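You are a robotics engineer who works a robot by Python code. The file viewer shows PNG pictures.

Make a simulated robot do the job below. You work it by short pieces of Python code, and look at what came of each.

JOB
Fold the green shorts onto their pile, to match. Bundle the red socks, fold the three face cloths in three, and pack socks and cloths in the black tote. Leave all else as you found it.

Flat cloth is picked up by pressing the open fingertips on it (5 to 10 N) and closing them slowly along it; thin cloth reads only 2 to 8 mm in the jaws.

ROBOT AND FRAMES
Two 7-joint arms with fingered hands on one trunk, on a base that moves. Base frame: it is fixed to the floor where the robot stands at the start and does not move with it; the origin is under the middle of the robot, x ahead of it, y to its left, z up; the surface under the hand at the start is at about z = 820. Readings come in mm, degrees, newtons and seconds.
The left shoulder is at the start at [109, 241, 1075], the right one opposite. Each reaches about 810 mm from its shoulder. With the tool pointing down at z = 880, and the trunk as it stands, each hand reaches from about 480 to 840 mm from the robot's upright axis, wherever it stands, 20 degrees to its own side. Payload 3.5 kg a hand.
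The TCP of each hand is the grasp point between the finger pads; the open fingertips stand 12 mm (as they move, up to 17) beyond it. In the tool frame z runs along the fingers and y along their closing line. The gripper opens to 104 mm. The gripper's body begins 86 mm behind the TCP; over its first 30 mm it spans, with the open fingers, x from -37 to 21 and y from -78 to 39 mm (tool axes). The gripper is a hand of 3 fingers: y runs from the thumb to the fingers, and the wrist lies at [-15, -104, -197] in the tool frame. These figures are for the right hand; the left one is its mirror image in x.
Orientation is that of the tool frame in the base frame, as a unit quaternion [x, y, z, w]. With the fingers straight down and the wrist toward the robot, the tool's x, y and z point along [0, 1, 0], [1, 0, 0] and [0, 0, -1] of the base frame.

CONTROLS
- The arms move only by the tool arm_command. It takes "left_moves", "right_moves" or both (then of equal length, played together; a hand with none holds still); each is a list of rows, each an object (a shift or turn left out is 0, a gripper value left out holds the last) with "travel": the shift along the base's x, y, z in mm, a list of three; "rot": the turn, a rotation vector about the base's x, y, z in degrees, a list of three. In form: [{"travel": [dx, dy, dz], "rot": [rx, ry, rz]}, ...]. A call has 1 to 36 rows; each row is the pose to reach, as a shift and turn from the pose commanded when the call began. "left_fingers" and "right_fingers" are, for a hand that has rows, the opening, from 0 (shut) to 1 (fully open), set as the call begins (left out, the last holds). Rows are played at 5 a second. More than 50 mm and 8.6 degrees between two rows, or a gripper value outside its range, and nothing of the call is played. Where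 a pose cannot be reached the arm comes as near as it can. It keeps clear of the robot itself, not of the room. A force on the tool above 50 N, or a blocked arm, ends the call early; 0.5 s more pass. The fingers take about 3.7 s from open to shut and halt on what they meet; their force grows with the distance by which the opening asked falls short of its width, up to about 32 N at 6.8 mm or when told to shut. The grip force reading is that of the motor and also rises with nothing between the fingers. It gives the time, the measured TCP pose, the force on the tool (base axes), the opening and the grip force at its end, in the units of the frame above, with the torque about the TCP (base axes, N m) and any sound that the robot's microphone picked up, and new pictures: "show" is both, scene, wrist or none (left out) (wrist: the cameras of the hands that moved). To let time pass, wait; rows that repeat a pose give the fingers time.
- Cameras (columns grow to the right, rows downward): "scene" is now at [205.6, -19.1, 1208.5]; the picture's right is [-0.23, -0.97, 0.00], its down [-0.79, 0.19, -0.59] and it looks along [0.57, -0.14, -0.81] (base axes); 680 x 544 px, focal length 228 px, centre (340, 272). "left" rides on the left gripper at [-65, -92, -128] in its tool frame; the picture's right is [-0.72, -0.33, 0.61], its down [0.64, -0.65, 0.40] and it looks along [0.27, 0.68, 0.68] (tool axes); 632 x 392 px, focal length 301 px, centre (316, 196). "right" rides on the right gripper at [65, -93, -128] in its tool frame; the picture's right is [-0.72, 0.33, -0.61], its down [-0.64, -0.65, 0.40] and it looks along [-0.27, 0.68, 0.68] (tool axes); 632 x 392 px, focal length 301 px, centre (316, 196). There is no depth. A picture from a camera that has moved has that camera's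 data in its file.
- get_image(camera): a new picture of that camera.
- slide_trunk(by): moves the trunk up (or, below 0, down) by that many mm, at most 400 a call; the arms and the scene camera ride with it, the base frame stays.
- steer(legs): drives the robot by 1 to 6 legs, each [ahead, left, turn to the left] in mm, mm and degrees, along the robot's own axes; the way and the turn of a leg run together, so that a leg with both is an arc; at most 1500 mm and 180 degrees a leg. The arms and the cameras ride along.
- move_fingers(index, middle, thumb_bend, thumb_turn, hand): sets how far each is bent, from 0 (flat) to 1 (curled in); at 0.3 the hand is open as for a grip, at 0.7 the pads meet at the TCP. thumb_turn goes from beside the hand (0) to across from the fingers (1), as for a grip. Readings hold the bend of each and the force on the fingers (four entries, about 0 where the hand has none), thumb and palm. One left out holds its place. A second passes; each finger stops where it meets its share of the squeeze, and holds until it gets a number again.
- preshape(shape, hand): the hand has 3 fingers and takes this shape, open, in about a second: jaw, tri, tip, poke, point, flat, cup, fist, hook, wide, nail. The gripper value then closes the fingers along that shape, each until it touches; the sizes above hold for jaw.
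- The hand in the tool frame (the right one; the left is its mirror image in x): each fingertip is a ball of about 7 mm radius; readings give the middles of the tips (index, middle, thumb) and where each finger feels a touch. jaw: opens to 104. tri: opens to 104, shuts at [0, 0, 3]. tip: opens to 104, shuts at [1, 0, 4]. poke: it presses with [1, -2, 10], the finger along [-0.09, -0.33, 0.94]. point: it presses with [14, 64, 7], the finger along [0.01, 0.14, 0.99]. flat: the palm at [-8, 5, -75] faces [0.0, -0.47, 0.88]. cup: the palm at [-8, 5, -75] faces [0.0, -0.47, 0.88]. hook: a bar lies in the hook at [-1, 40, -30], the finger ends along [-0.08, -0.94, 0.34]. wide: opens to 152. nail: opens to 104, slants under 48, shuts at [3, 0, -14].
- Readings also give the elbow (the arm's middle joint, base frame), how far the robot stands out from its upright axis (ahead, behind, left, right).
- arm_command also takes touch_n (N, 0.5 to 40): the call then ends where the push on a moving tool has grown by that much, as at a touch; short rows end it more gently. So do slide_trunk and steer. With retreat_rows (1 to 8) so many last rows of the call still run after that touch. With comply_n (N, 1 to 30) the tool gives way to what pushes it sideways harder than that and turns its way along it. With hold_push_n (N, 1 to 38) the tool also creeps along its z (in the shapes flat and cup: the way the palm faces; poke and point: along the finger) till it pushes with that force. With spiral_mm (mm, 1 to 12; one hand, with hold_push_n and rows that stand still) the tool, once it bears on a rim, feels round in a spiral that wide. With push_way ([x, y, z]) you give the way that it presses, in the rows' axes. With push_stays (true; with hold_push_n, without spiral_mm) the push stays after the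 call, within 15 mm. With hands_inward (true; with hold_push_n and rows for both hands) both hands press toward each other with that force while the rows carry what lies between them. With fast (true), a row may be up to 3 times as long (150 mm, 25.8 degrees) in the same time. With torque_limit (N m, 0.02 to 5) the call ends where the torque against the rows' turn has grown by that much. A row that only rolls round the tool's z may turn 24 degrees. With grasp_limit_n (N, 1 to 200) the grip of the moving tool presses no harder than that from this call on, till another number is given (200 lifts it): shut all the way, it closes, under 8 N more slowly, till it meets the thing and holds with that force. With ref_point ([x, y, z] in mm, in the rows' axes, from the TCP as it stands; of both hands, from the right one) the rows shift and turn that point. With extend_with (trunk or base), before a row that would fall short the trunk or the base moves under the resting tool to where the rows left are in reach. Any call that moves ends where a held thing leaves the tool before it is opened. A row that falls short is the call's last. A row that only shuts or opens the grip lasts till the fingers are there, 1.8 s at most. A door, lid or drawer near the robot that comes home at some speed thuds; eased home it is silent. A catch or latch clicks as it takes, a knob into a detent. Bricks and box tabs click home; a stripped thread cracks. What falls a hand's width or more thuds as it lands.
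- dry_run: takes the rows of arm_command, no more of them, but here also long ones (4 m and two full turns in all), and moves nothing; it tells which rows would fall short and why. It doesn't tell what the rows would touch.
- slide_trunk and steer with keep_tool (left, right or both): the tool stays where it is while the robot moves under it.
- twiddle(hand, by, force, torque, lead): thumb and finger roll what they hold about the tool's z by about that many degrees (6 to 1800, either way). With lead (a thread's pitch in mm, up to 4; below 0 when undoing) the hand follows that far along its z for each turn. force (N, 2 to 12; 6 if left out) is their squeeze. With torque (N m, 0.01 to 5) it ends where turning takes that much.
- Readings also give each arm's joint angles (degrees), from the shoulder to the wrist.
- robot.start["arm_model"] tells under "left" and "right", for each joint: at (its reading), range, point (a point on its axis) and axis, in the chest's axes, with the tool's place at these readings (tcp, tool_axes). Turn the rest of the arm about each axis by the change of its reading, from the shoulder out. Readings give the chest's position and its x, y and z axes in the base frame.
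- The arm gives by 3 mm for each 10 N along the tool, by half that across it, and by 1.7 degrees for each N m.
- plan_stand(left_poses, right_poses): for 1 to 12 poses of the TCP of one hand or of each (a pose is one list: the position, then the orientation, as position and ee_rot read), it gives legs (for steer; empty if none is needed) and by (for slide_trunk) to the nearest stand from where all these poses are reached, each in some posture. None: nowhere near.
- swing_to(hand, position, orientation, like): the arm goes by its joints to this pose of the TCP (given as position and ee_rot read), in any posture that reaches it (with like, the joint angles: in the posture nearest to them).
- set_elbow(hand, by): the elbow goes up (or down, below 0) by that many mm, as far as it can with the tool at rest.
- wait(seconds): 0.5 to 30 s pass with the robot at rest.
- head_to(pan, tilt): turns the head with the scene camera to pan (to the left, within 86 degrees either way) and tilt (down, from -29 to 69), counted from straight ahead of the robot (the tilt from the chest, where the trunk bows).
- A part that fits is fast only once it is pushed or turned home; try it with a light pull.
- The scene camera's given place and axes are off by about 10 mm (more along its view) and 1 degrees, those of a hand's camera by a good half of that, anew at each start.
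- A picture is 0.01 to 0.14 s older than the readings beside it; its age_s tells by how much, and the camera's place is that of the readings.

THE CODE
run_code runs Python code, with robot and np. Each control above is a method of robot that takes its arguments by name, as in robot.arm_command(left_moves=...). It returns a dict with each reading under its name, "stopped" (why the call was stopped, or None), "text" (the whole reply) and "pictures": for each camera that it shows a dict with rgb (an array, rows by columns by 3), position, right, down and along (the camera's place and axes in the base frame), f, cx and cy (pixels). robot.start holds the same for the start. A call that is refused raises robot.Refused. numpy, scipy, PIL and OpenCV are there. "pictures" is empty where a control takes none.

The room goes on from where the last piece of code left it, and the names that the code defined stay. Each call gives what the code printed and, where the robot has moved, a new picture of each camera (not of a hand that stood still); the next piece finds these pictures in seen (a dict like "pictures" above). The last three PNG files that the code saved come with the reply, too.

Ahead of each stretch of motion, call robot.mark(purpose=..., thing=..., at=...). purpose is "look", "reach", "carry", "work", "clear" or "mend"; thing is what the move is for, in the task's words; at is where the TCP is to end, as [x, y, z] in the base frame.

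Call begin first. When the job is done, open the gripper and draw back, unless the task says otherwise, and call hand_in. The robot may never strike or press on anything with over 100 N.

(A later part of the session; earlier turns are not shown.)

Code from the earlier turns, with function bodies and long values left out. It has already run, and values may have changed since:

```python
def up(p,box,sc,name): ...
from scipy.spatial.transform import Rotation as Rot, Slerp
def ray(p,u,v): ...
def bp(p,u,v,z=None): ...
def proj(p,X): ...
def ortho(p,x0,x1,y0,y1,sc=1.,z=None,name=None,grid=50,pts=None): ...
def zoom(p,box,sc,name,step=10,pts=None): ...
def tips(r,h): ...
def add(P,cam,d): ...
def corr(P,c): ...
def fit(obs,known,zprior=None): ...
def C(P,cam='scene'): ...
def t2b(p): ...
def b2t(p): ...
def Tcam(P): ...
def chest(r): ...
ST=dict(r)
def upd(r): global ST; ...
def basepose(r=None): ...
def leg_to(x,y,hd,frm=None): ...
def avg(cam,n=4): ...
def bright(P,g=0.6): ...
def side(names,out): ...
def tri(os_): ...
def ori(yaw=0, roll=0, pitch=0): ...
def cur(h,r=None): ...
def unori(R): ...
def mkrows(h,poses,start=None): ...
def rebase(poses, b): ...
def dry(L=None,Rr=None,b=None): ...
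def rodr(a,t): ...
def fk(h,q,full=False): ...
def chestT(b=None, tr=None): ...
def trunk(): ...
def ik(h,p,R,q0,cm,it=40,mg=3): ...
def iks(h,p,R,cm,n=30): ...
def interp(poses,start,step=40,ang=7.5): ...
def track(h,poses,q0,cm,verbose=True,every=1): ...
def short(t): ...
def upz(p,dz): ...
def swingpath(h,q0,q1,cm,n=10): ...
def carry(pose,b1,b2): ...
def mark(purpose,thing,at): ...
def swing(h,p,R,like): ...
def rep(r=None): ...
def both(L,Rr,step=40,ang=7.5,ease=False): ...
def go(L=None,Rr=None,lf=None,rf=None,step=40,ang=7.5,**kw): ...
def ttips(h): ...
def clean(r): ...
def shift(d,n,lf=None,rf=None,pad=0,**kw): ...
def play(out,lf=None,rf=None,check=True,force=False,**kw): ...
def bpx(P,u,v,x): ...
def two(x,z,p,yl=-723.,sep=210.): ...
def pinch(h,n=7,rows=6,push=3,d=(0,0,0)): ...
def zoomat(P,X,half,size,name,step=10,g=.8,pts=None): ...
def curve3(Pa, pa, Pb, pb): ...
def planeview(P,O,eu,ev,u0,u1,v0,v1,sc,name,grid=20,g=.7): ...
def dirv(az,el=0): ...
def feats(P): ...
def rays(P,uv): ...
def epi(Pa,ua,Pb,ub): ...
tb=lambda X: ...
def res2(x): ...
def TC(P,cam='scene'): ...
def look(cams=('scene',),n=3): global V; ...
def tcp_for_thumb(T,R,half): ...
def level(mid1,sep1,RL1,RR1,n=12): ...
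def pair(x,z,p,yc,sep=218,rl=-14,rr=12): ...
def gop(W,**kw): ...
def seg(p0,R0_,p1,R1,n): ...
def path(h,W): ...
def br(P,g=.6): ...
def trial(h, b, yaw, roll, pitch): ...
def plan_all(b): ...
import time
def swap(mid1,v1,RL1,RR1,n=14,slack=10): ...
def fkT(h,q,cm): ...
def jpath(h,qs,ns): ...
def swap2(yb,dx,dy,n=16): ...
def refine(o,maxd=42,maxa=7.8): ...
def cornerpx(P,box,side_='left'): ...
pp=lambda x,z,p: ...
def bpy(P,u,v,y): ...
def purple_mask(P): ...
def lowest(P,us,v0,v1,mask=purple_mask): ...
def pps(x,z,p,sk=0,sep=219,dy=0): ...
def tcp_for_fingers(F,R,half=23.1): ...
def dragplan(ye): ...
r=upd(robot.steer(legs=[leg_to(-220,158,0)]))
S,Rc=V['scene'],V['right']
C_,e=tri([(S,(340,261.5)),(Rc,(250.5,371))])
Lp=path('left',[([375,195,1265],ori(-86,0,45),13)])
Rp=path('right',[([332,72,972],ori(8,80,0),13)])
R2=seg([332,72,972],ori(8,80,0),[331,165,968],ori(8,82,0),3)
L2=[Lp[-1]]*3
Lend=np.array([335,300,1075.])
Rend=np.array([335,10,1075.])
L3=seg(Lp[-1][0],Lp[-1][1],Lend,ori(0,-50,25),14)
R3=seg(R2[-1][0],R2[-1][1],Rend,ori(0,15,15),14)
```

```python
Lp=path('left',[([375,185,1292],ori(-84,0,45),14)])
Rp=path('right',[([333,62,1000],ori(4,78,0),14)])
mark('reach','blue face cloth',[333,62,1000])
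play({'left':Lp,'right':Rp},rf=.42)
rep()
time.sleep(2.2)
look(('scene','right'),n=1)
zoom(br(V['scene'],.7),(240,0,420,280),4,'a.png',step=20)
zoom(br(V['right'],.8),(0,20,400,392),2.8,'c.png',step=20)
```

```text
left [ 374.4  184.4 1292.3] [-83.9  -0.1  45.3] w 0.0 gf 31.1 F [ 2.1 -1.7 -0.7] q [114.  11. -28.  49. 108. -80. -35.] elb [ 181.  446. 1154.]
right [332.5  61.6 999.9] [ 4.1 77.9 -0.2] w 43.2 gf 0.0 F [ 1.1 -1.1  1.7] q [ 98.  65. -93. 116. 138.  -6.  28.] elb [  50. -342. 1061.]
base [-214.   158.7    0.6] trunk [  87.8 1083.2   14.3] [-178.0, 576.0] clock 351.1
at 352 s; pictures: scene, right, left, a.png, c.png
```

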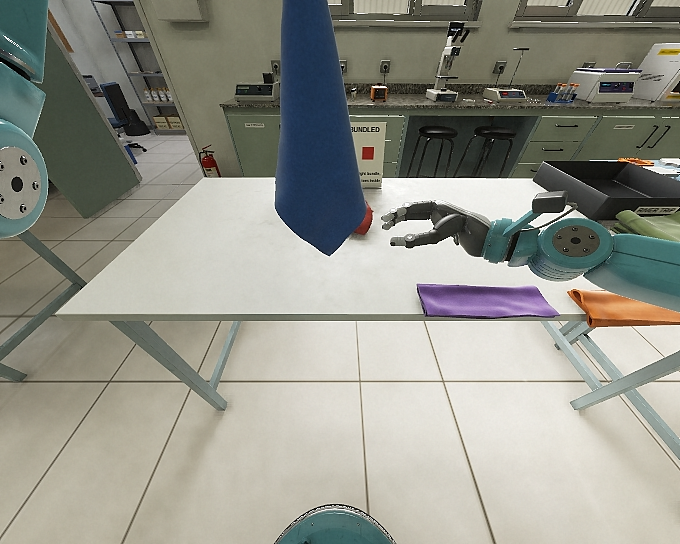

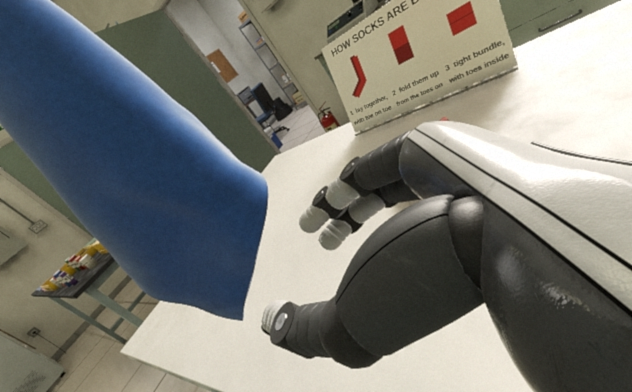

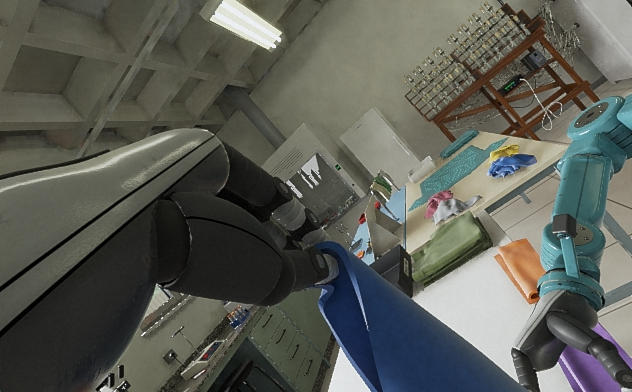

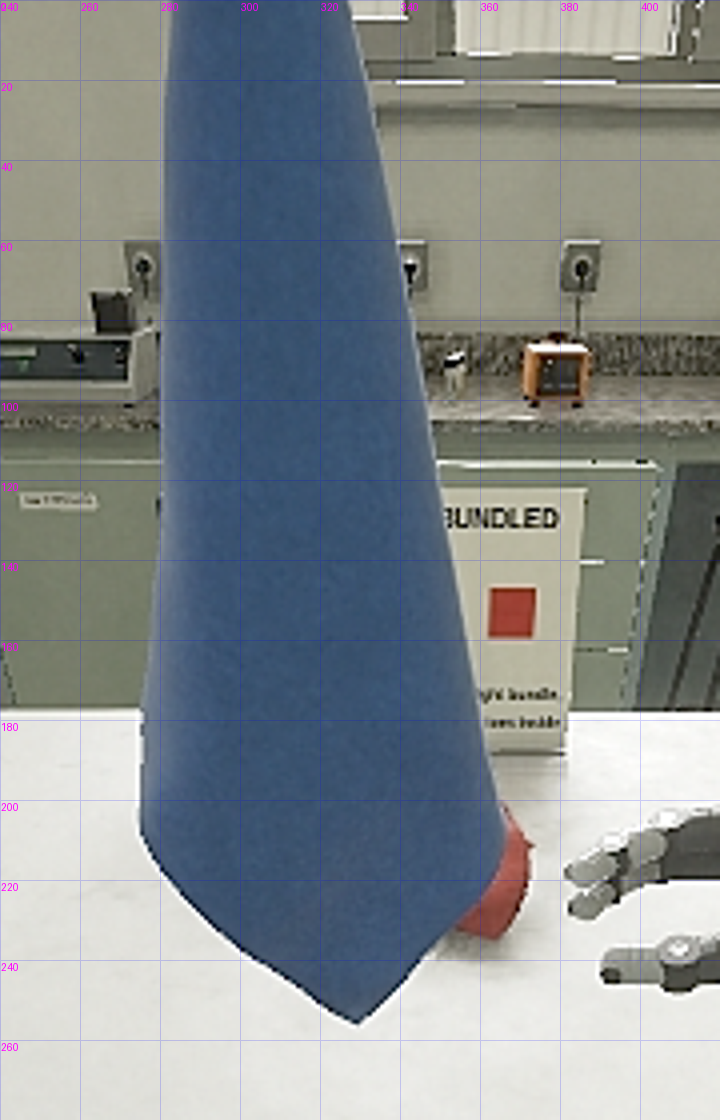

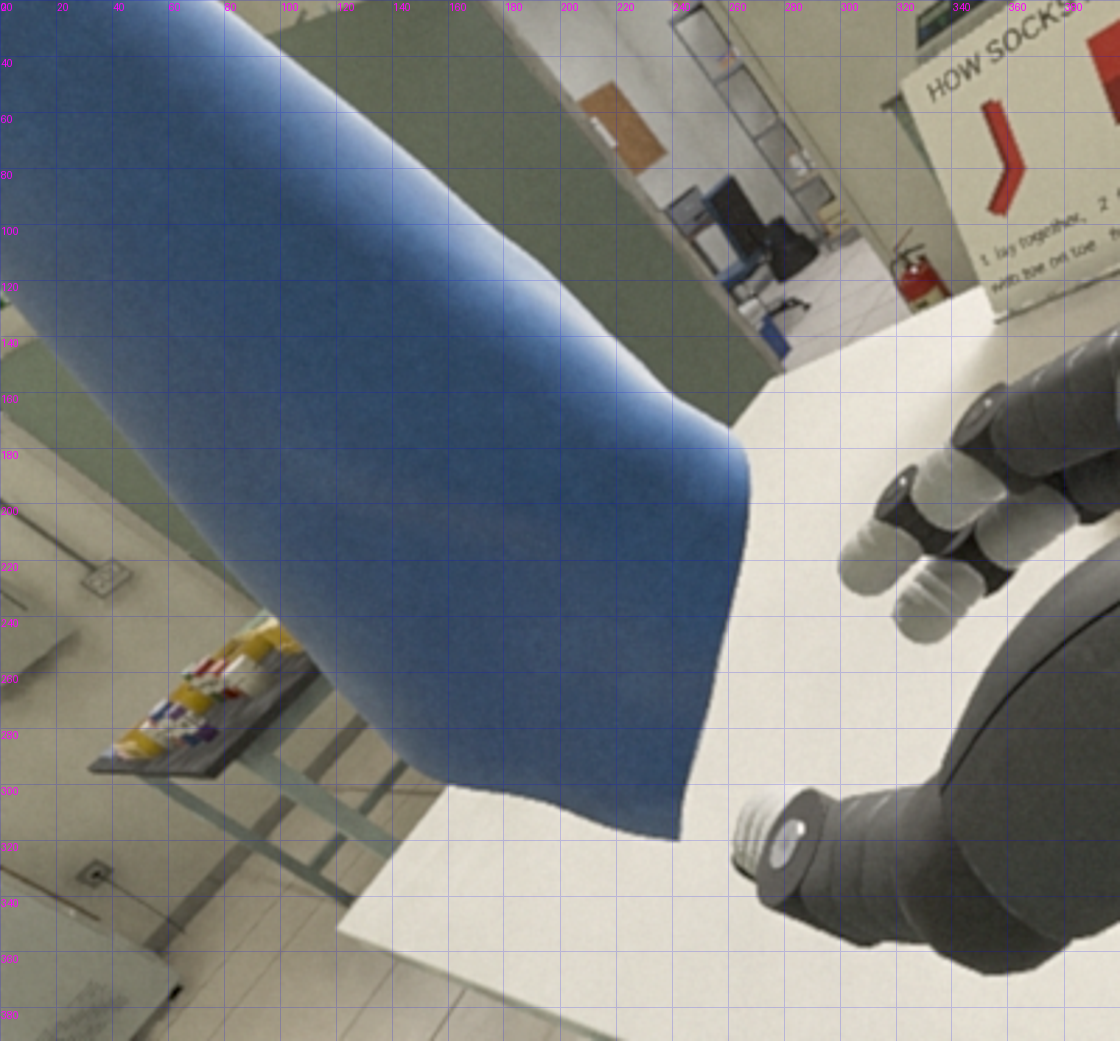

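```python
S,Rc=V['scene'],V['right']
C_,e=tri([(S,(329,256)),(Rc,(242.5,320))]);print('C',C_,e)
E_=curve3(Rc,[(247,296),(253.5,273),(259,248),(264,222),(267.5,198),(265,180)],S,[(329,256),(338,247),(346.5,237),(355,229),(362,220),(366,211),(365,200),(361,180)]);print(E_,np.linalg.norm(E_[:,:3]-C_,axis=1))
print(curve3(Rc,[(220,316),(195,306),(165,300.5),(150,294)],S,[(329,256),(315,247),(300,237),(287,225),(278,214),(275,205)]))
def blue_mask(P):
    im=P['rgb'].astype(int);return (im[...,2]>im[...,0]+22)&(im[...,1]>im[...,0]+6)
for k in range(5):
    r=robot.get_image(camera='scene');m=blue_mask(r['pictures']['scene'])[200:280,260:380];ys,xs=np.nonzero(m);i=ys.argmax();print(xs[ys==ys.max()].mean()+260,ys.max()+200,end=' | ')
```

```text
C [322.8 167.1 950.7] [0.4726886895081796, 1.0795313306494576]
[[ 332.   148.3  969.     0.1]
 [ 341.7  132.9  983.4    0.1]
 [ 349.7  115.9  999.7    0.1]
 [ 360.5  106.1 1012.3    0.1]
 [ 374.3  103.8 1021.4    0. ]
 [ 384.   105.1 1030.2    0.1]] [ 27.9  51.1  75.8  94.6 108.  117.9]
[[ 316.6  175.9  964.6    0.1]
 [ 315.5  192.8  979.6    0.1]
 [ 308.7  206.   997.7    0.1]
 [ 307.9  214.9 1007.7    0.1]]
328.5 254 | 328.5 254 | 328.5 254 | 328.5 254 | 328.5 254 |
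at 352 s; pictures: none, as the robot has not moved
```

```python
G=np.array([344.5,126.5,1005.5]);QG=ori(18,98,0)
Ra=path('right',[([356,88,993],QG,4),(G,QG,3)]);La=[cur('left')]*len(Ra)
def spreadplan(pl,Rl,pr,Rr,yb=0,n=16,mid1=(275,183,1062),sep=270,RL1=ori(0,-48,18),RR1=ori(0,20,12),dyb=0):
    m0=(pl+pr)/2;v0=pl-pr;s0=np.linalg.norm(v0);v0=v0/s0;v1=np.array([0,1.,0])
    ax=np.cross(v0,v1);an=np.arctan2(np.linalg.norm(ax),v0@v1);ax/=np.linalg.norm(ax);L=[];R=[]
    for j in range(1,n+1):
        t=j/n;w=np.sin(np.pi*t);t=t*t*(3-2*t)*.5+t*.5
        v=Rot.from_rotvec(ax*an*t).apply(v0)*(s0+(sep-s0)*min(1,3*t)-5*np.sin(np.pi*t));m=m0+(np.array(mid1)-m0)*t+[20*w,dyb*w,0]
        L.append((m+v/2,Rot.from_rotvec((RL1*Rl.inv()).as_rotvec()*t)*Rl));R.append((m-v/2,Rot.from_euler('z',yb*w,degrees=True)*Rot.from_rotvec((RR1*Rr.inv()).as_rotvec()*t)*Rr))
    return L,R
print(np.linalg.norm(cur('left')[0]-G))
for yb in (0,10,20,-15):
    L,R=spreadplan(*cur('left'),G,QG,yb=yb)
    q,w=track('right',Ra+R,ST['right_joint angles'],chestT(),verbose=False)
    print(yb,np.round(q),round(w),short(dry(La+L,Ra+R))[:200])
track('right',Ra,ST['right_joint angles'],chestT(),every=3)
```

```text
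294.11579914680755
0 [ 167.   46. -127.  134.   76.  -48.  101.] 1 every row is in reach
10 [138.  53. -94. 134.  72. -69.  94.] 1 every row is in reach
20 [131.  53. -86. 134.  71. -73.  93.] 1 every row is in reach
-15 [ 167.   46. -127.  134.   76.  -49.  101.] 168 every row is in reach
r 0 [338.4  68.2 998.2] [ 7.5 82.9 -0.6] [ 80.2  61.3 -73.4 110.9 142.3 -13.2  21. ] err 0 0 elb [  55.1 -331.1 1016.9]
r 3 [356.  88. 993.] [18. 98.  0.] [ 62.5  45.1 -53.1  92.7 155.6 -33.2   4.8] err 0 0 elb [  79.5 -276.7  938.3]
r 6 [ 344.5  126.5 1005.5] [18. 98. -0.] [ 65.1  43.2 -56.8  97.7 153.2 -25.5   7.9] err 0 0 elb [  90.3 -268.3  941.4]
at 352 s; pictures: scene
```

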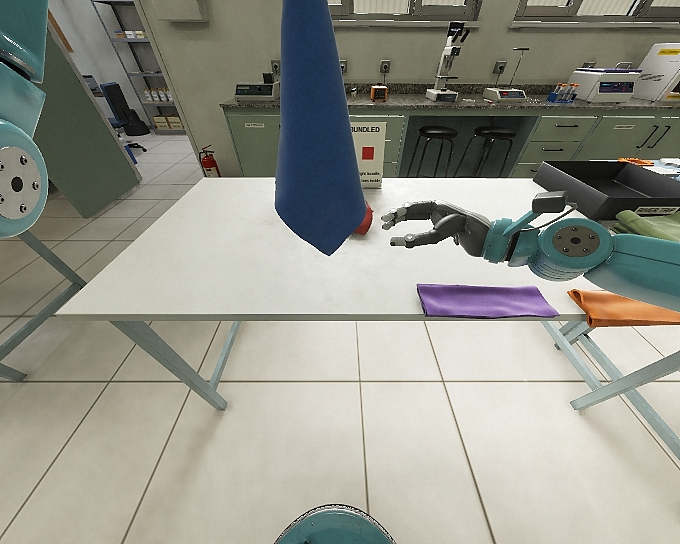

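```python
mark('reach','blue face cloth',G)
play({'right':Ra},rf=.36)
print(ttips('right'));rep()
look(('scene','right'),n=1)
zoom(br(V['scene'],.7),(300,180,420,270),8,'a.png',step=20)
zoom(br(V['right'],.8),(180,140,420,380),4,'c.png',step=20)
```

```text
[[ 368.8  137.2 1011.8]
 [ 367.7  139.1  994.6]
 [ 319.6  121.  1006. ]]
left [ 374.8  184.2 1291.9] [-83.7  -0.4  45.2] w 0.0 gf 32.1 F [ 1.9 -1.1 -0.8] q [114.  11. -28.  49. 108. -80. -35.] elb [ 180.  446. 1154.]
right [ 345.1  126.  1005.2] [17.7 98.2  0. ] w 37.1 gf 0.1 F [ 1.  -1.6  1.4] q [ 58.  39. -46.  98. 136. -29.  20.] elb [  83. -253.  914.]
base [-214.   158.7    0.6] trunk [  87.7 1083.9   14.2] [-178.0, 576.0] clock 354.3
at 355 s; pictures: scene, right, a.png, c.png
```

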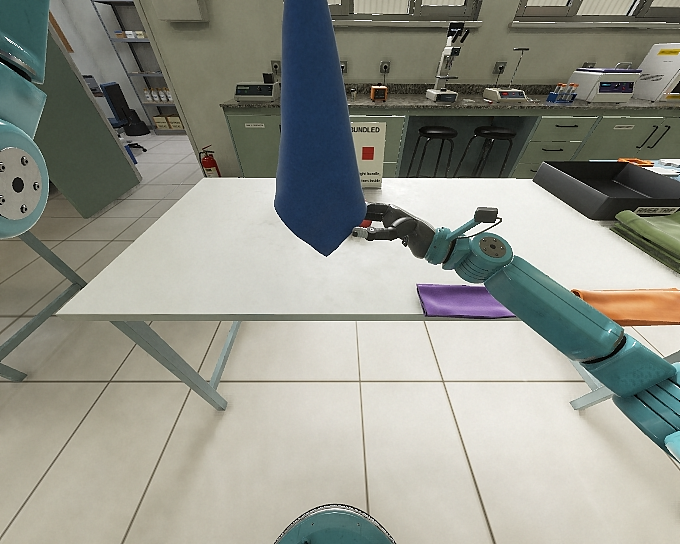

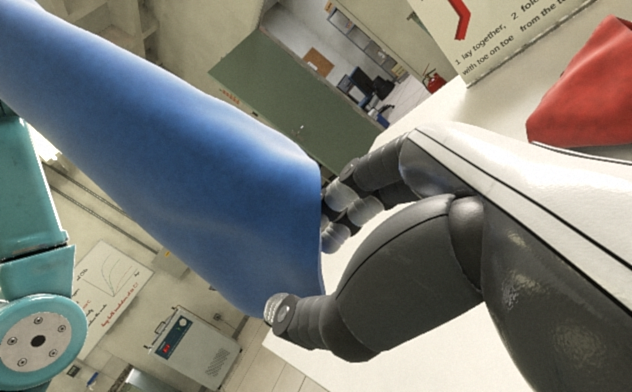

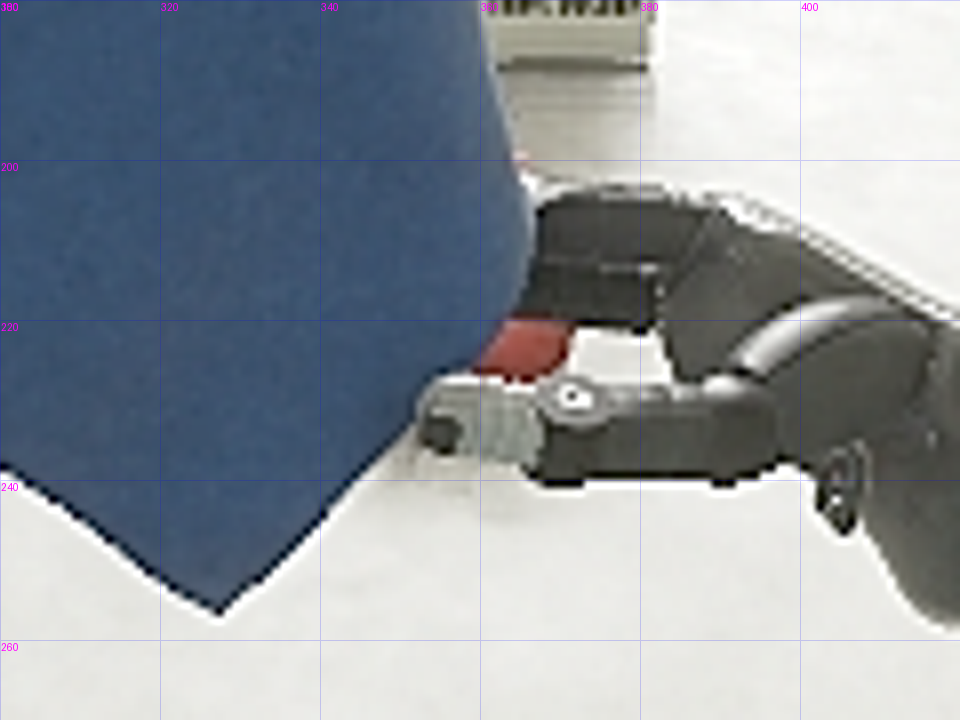

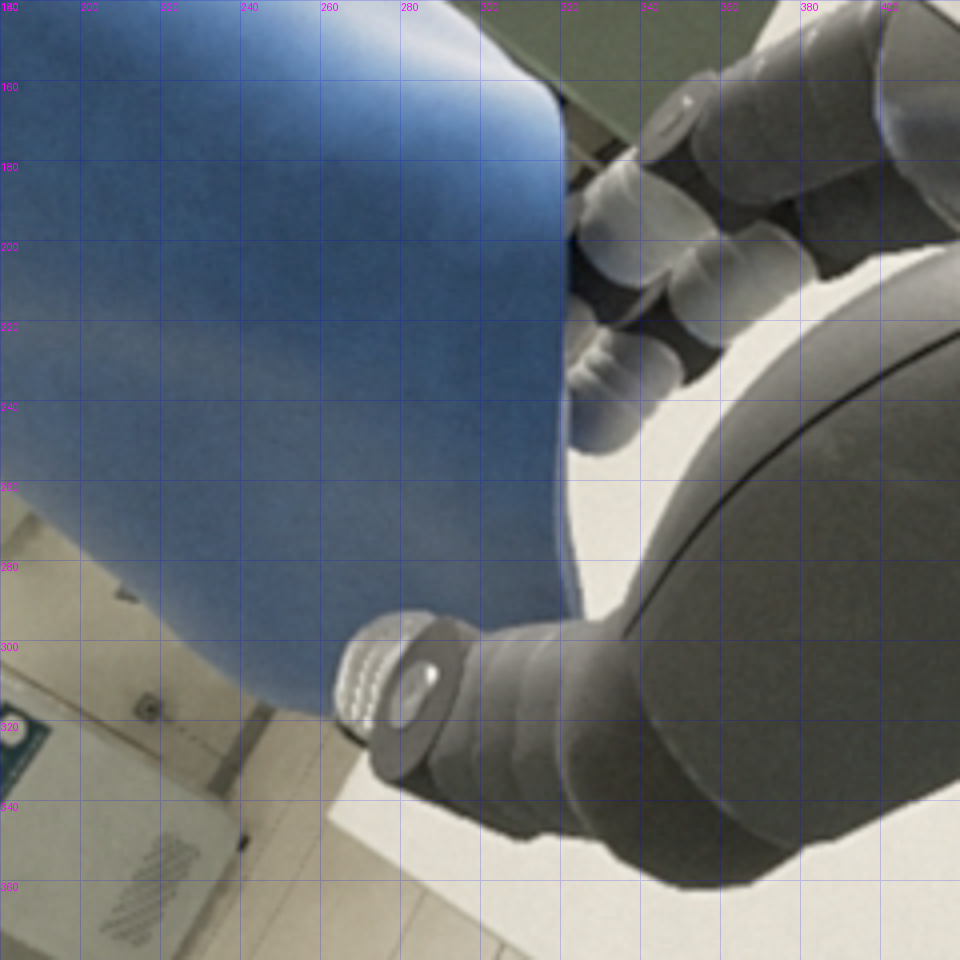

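```python
shift({'right':[-2,5,4]},2,rf=0,pad=1)
print(ST['right_gripper_force'],ST['right_width'])
if ST['right_gripper_force']>25:
    s=np.linalg.norm(cur('left')[0]-cur('right')[0]);print(s)
    L,R=spreadplan(*cur('left'),*cur('right'),yb=12,n=17,sep=s-14,mid1=(285,183,1065))
    o=refine({'left':L,'right':R})
    mark('work','blue face cloth',L[-1][0])
    play(o)
    rep()
    time.sleep(1)
    look(('scene','left','right'),n=1)
    zoom(br(V['scene'],.7),(180,130,480,360),4,'a.png',step=20)
```

```text
0.1 15.8
at 356 s; pictures: scene, right
```

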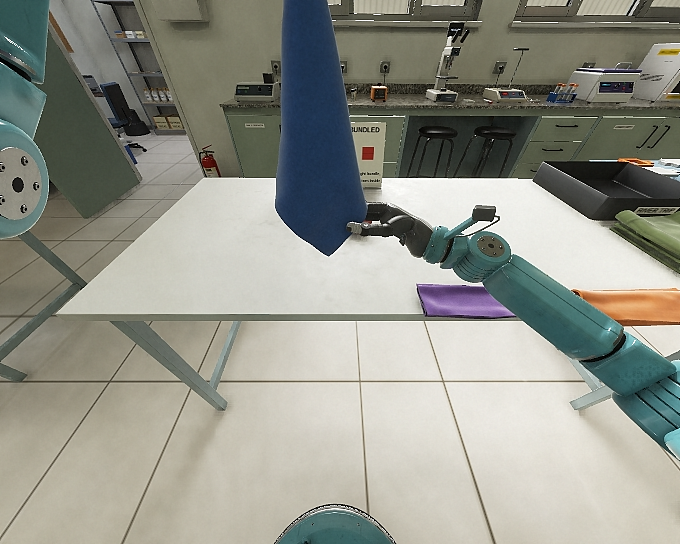

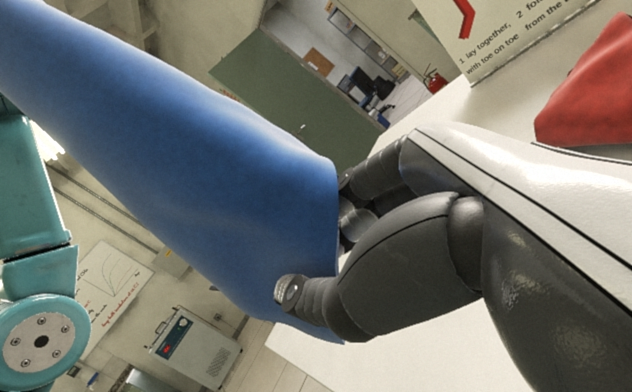

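```python
shift({'right':[0,0,0]},1,rf=0)
print(ST['right_gripper_force'],ST['right_width'])
if ST['right_gripper_force']>25:
    s=np.linalg.norm(cur('left')[0]-cur('right')[0]);print(s)
    L,R=spreadplan(*cur('left'),*cur('right'),yb=12,n=17,sep=s-14,mid1=(285,183,1065))
    o=refine({'left':L,'right':R})
    mark('work','blue face cloth',L[-1][0])
    play(o)
    rep()
    time.sleep(1)
    look(('scene','left','right'),n=1)
    zoom(br(V['scene'],.7),(180,130,480,360),4,'a.png',step=20)
```

```text
31.4 0.0
289.34081979561756
left [ 285.2  320.6 1065.3] [ -0.1 -47.8  18.1] w 0.0 gf 32.2 F [ 2.2 -1.6 -0.1] q [ 62.  66. -25. 134.  71. -52.  72.] elb [   3.  673. 1010.]
right [ 285.2   44.7 1065.8] [ 0.2 19.6 12.1] w 0.0 gf 32.3 F [ 0.7 -0.2  0.4] q [116.  51. -70. 132.  69. -82.  87.] elb [ 100. -298. 1132.]
base [-214.   158.7    0.6] trunk [  87.5 1084.1   14.2] [-178.0, 576.0] clock 362.1
at 363 s; pictures: scene, right, left, a.png
```

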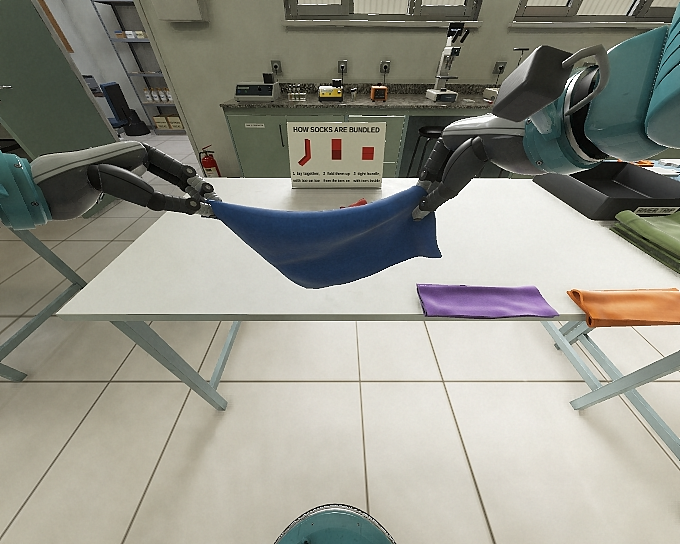

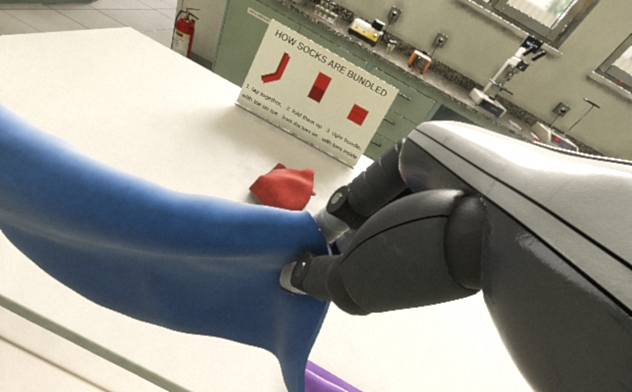

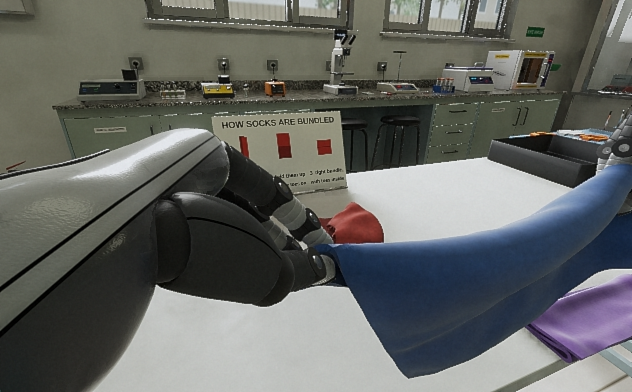

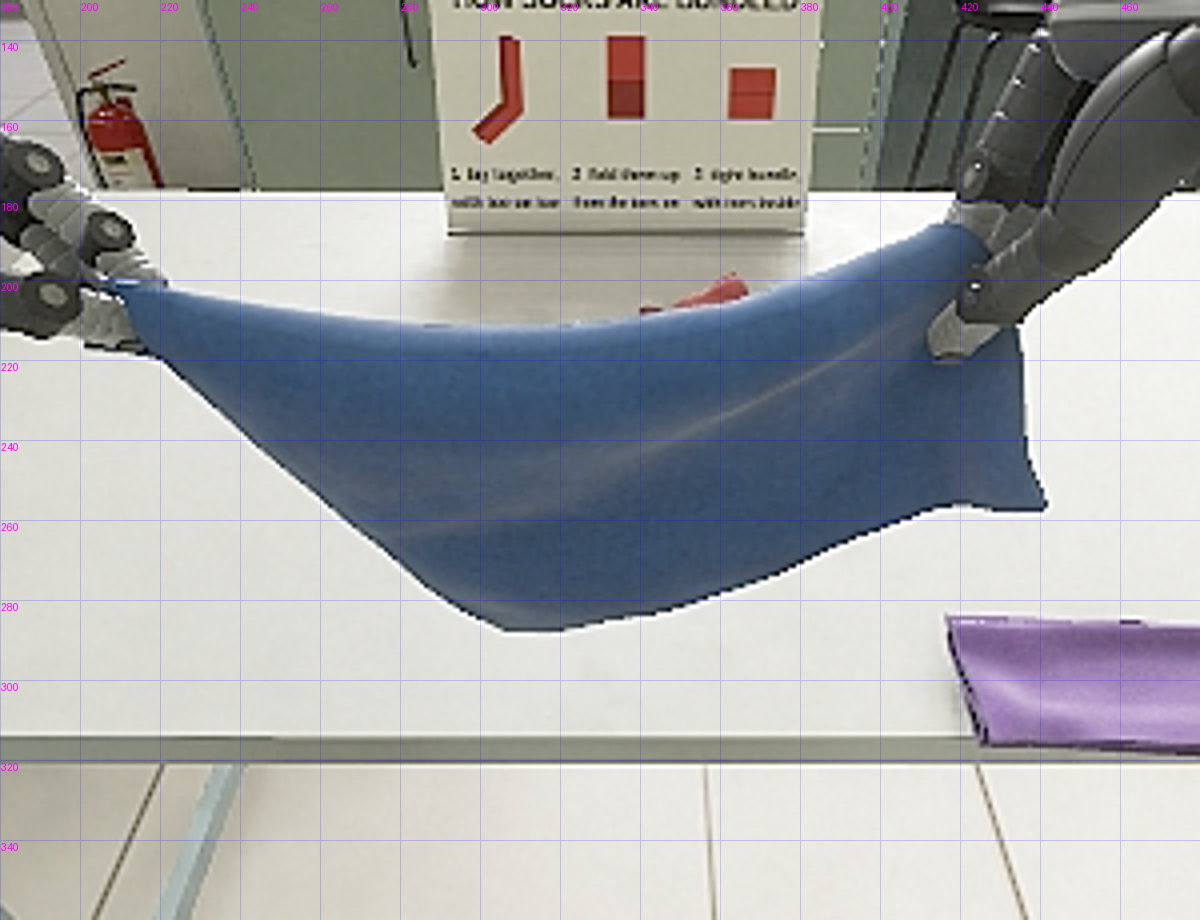

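```python
look(('scene','left','right'),n=2);S,Lc,Rc=V['scene'],V['left'],V['right']
zoom(br(Lc,.5),(300,200,632,392),3.6,'a.png',step=20)
zoom(br(S,.55),(260,240,400,300),8,'b.png',step=10)
X,e=tri([(S,(306,287.3)),(Lc,(409,378))]);print(X,e,np.linalg.norm(X-cur('left')[0]))
print(curve3(Lc,[(360,305),(375,330),(390,355),(400,368),(409,378)],S,[(212,210),(220,220),(245,242),(270,263),(290,280),(300,285.5),(306,287.3),(320,287.3)]))
print(curve3(Lc,[(435,373),(470,361),(500,343),(540,318),(580,285)],S,[(306,287.3),(320,287.3),(350,281.5),(375,272.5),(400,261.5),(418,256.5),(441,257.5)]))
print(Lc['position'])
```

```text
[305.  212.8 888.7] [0.24357587313022083, 0.5509553321701098] 207.82532575432583
[[ 276.2  295.3 1033.8    0.1]
 [ 280.2  278.8 1002.6    0.1]
 [ 286.3  257.   961.6    0.1]
 [ 334.5  197.6  857.4    0.1]
 [ 296.5  221.7  903.8    0. ]]
[[292.8 194.9 902.9   0.1]
 [283.8 165.5 917.4   0.1]
 [283.4 131.7 927.7   0.1]
 [278.6  94.8 951.5   0.2]
 [278.9  51.6 978.5   0.1]]
[ 155.   372.4 1168.6]
at 363 s; pictures: a.png, b.png
```

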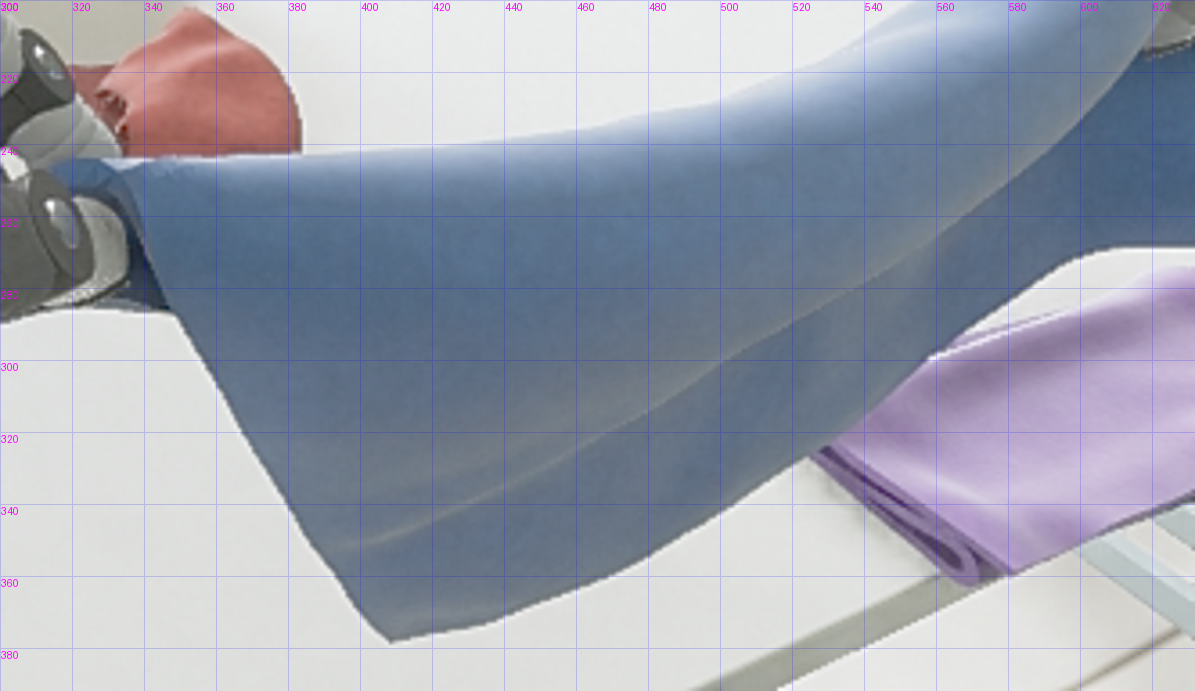

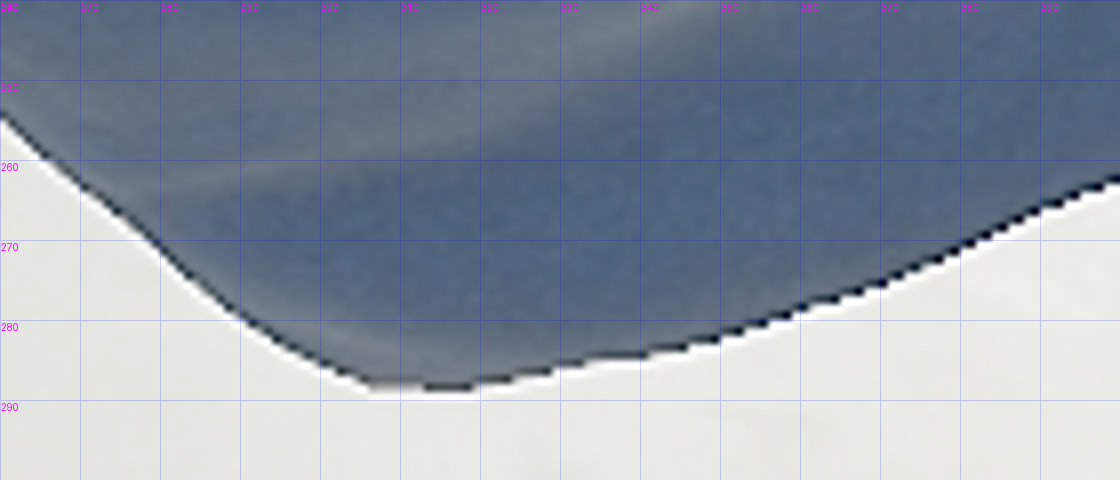

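```python
def tw(x,z,pl_,pr_,sep=281,y=183): return ([x,y+sep/2,z],ori(0,-45,pl_)),([x,y-sep/2,z],ori(0,20,pr_))
Wp=[tw(243,1058,3,0),tw(241,1003,3,0),tw(300,985,5,0),tw(400,925,5,-3),tw(484,872,5,-8)]
o=both([w[0] for w in Wp],[w[1] for w in Wp],step=[15,15,18,22,20])
print(len(o['left']),short(dry(o['left'],o['right'])))
track('left',o['left'],ST['left_joint angles'],chestT(),every=6);track('right',o['right'],ST['right_joint angles'],chestT(),every=6)
```

```text
22 every row is in reach
l 0 [ 271.1  321.6 1062.9] [ -0.2 -46.8  13. ] [ 64.7  67.1 -24.8 135.3  75.4 -57.2  73.8] err 0 0 elb [   3.9  673.9 1017.9]
l 6 [ 241.   323.5 1003. ] [ -0. -45.   3.] [ 57.6  72.5 -26.6 139.7  76.7 -56.4  77.4] err 0 0 elb [ -22.3  684.2 1022.2]
l 12 [333.3 323.5 965. ] [ -0. -45.   5.] [ 60.1  58.4 -34.7 121.2  70.2 -55.1  63.9] err 0 0 elb [ 28.5 649.2 976.5]
l 18 [433.6 323.5 903.8] [ -0. -45.   5.] [ 64.1  44.  -41.   94.1  71.6 -49.7  44.7] err 0 0 elb [ 78.8 597.4 947.7]
l 21 [484.  323.5 872. ] [ -0. -45.   5.] [ 67.5  35.7 -42.6  76.4  75.9 -47.1  31.5] err 0 0 elb [107.4 561.8 943. ]
r 0 [ 271.1   44.  1063.2] [ 0.1 19.8  8.1] [117.   51.3 -69.6 131.4  73.8 -83.3  87.5] err 0 0 elb [  99.3 -298.  1135.5]
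r 6 [ 241.    42.5 1003. ] [ 0. 20. -0.] [111.6  53.8 -72.4 137.1  74.3 -82.1  92. ] err 0 0 elb [  94.5 -306.9 1113.4]
r 12 [333.3  42.5 965. ] [ 0. 20. -1.] [105.1  48.7 -77.4 118.6  67.6 -73.1  79.5] err 0 0 elb [ 116.9 -287.5 1088.9]
r 18 [433.6  42.5 903.8] [ 0. 20. -5.] [ 99.6  37.5 -80.7  89.6  69.7 -63.2  62.7] err 0 0 elb [ 152.6 -240.1 1063.1]
r 21 [484.   42.5 872. ] [ 0. 20. -8.] [ 97.6  28.1 -80.8  68.3  75.3 -60.   49.7] err 0 0 elb [ 174.2 -196.  1051.7]
at 363 s; pictures: scene
```

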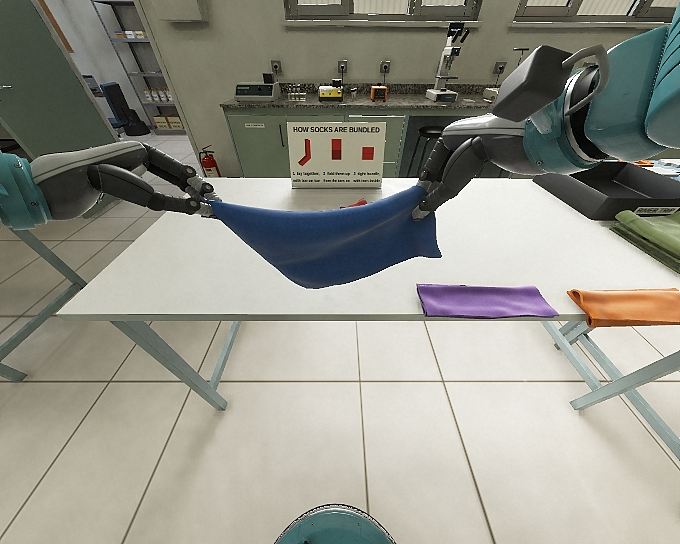

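```python
mark('work','blue face cloth',[484,323,872])
gop(Wp[:3]+[tw(370,943,5,-2)],step=[15,15,15,18])
look(('scene','left'),n=1)
zoom(br(V['scene'],.6),(200,200,460,360),4.5,'a.png',step=20)
```

```text
at 367 s; pictures: scene, right, left, a.png
```

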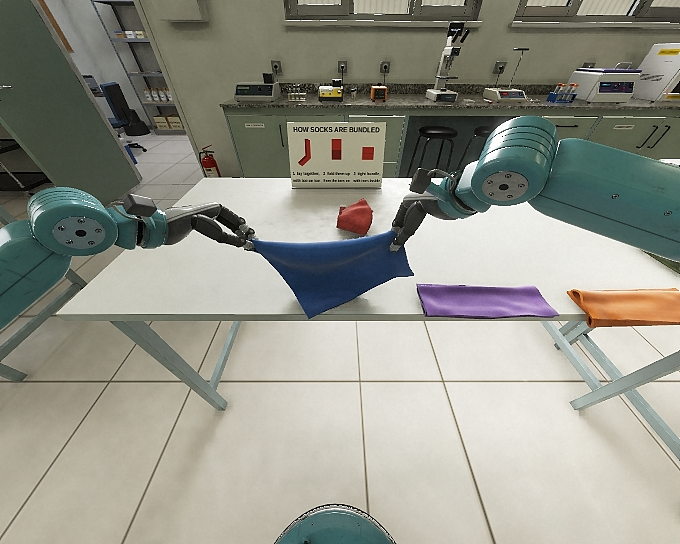

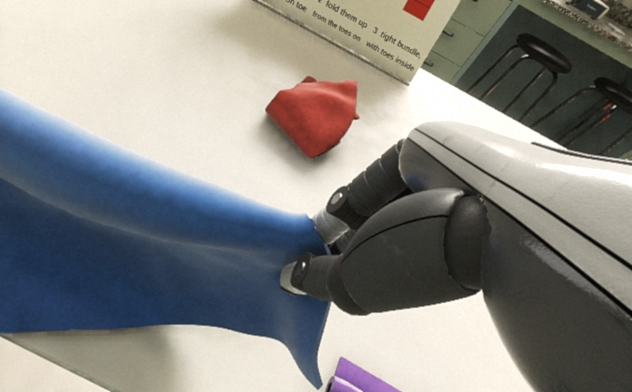

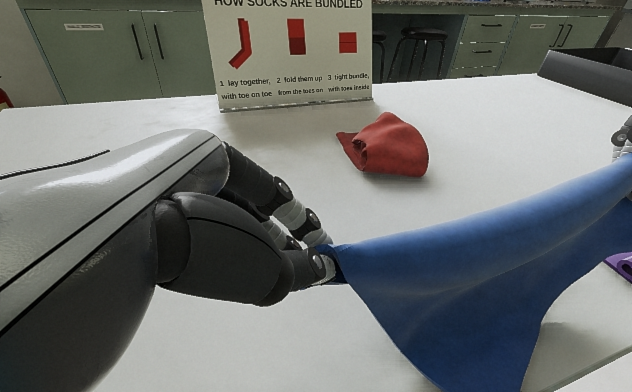

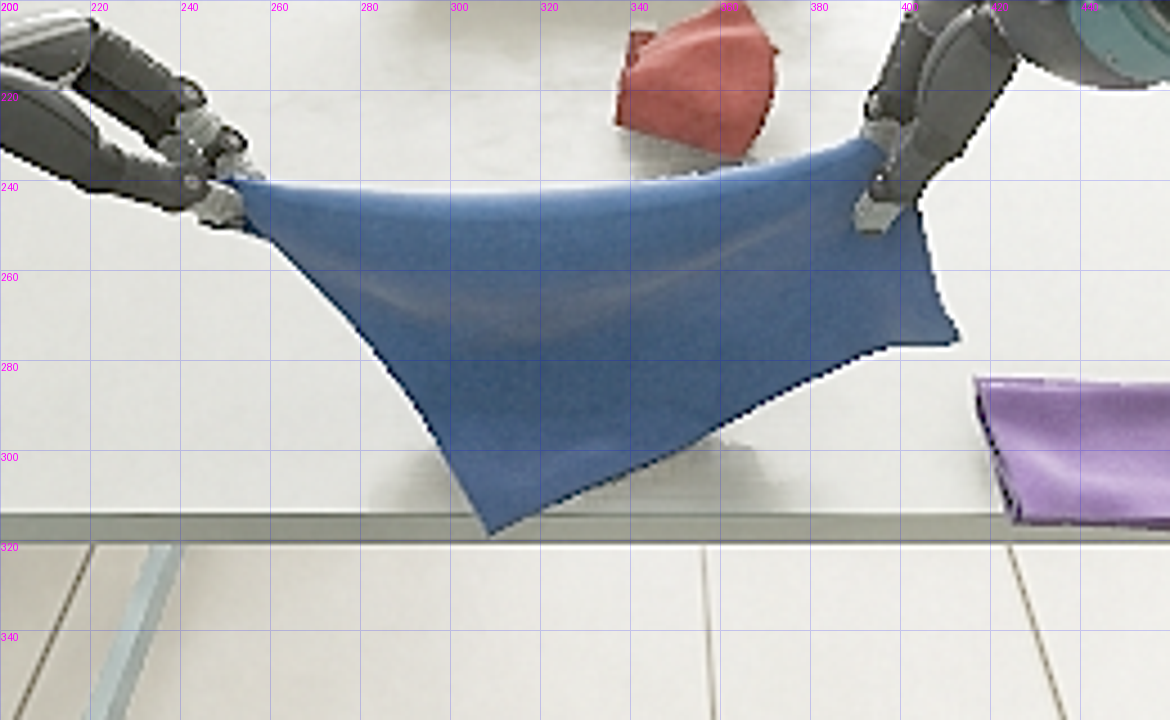

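```python
mark('work','blue face cloth',[440,323,872])
gop([tw(437,872,8,-5)],step=16)
look(('scene','left','right'),n=2)
zoom(br(V['scene'],.6),(220,210,440,340),5,'a.png',step=20)
ortho(br(V['scene'],.6),240,500,-40,360,3,z=826,name='o.png',grid=20)
rep()
```

```text
left [436.6 324.  872.1] [  0.1 -45.2   8.1] w 0.0 gf 31.8 F [-0.  -1.5 -0.3] q [ 59.  43. -40.  93.  70. -44.  40.] elb [ 69. 594. 930.]
right [436.7  42.5 872.7] [-0.  20.2 -4.9] w 0.0 gf 31.1 F [-0.1 -0.2  0.8] q [ 96.  37. -81.  89.  67. -60.  63.] elb [ 152. -239. 1045.]
base [-214.   158.7    0.6] trunk [  87.3 1084.1   14.2] [-178.0, 576.0] clock 369.2
at 369 s; pictures: scene, right, left, a.png, o.png
```

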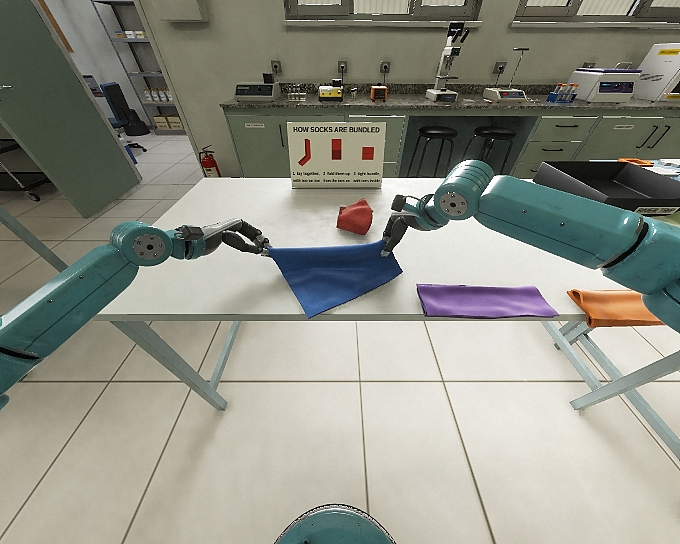

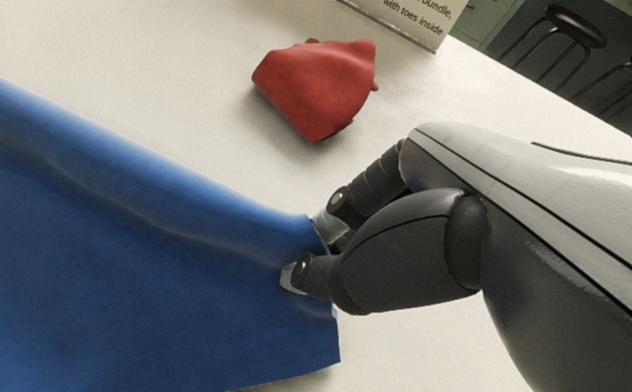

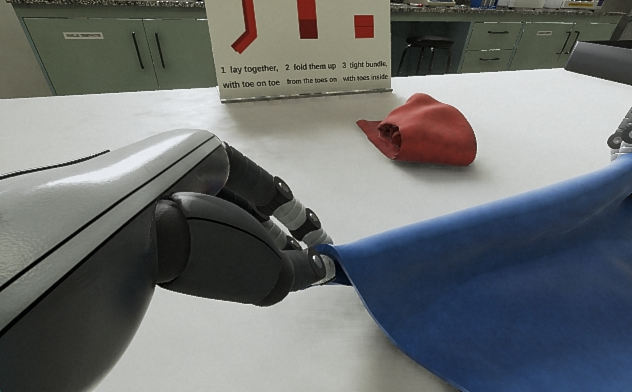

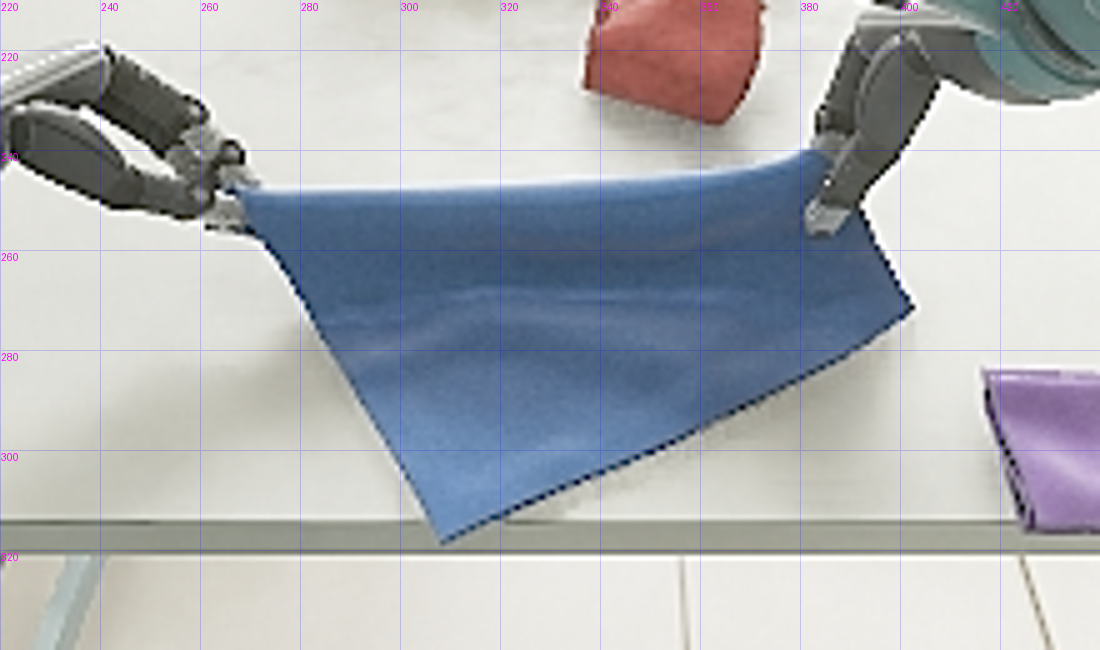

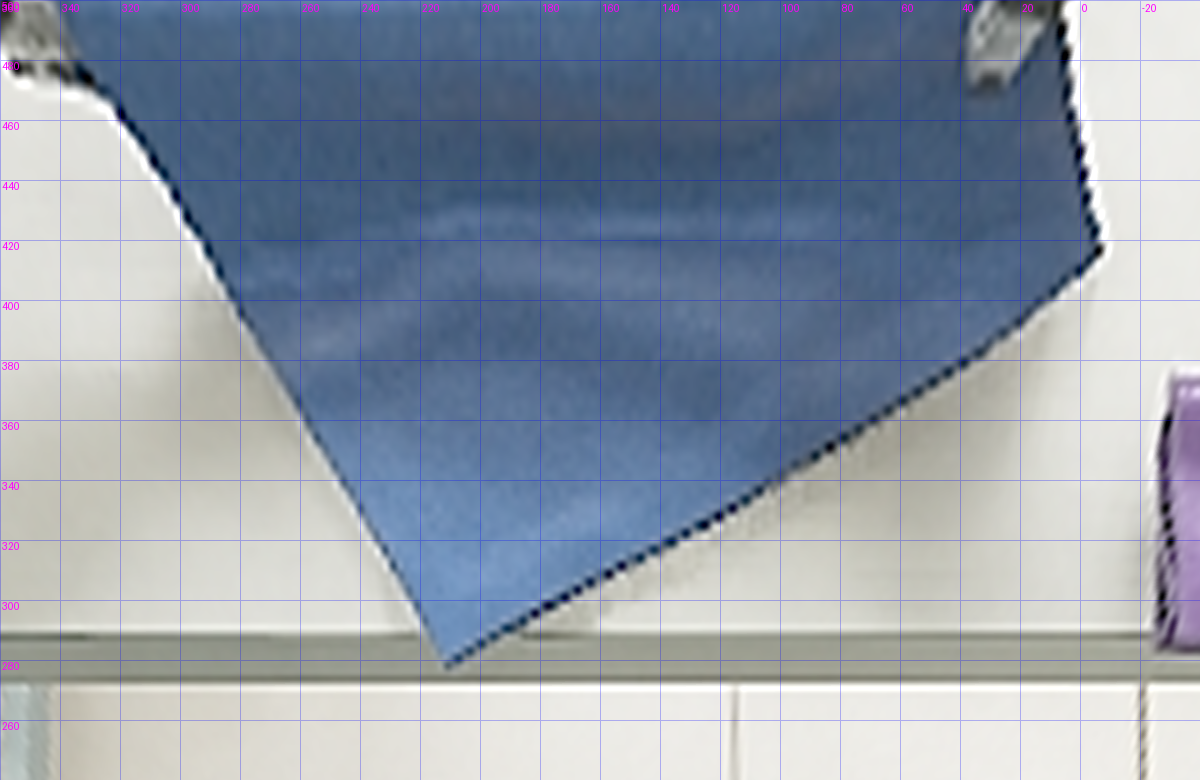

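```python
def tcp_fR(F,R,half):
    A=R.as_matrix();return np.array(F,float)-half*A[:,1]-4*A[:,2]+2.5*A[:,0]
pr,Rr_=cur('right')
for yaw in (-35,-25,-15):
    Q=ori(yaw,0,28);g=tcp_fR([316,199,830.3],Q,29.3)
    P=path('right',[(pr,Rr_,4),(pr+[0,-38,16],Rr_,2),(pr+[-25,-30,65],ori(-3,18,0),2),(g+[-8,0,60],Q,7),(g,Q,3)])
    q,w=track('right',P,ST['right_joint angles'],chestT(),verbose=False)
    print(yaw,np.round(g),np.round(q),round(w),short(dry(None,P))[:200])
```

```text
-35 [295. 217. 820.] [ 106.  -20. -117.   85.   54. -112.  140.] 19 every row is in reach
-25 [292. 213. 820.] [ 110.  -20. -121.   92.   52. -108.  141.] 0 every row is in reach
-15 [290. 209. 820.] [ 108.  -12. -119.  102.   41. -107.  136.] 0 every row is in reach
at 369 s; pictures: scene
```

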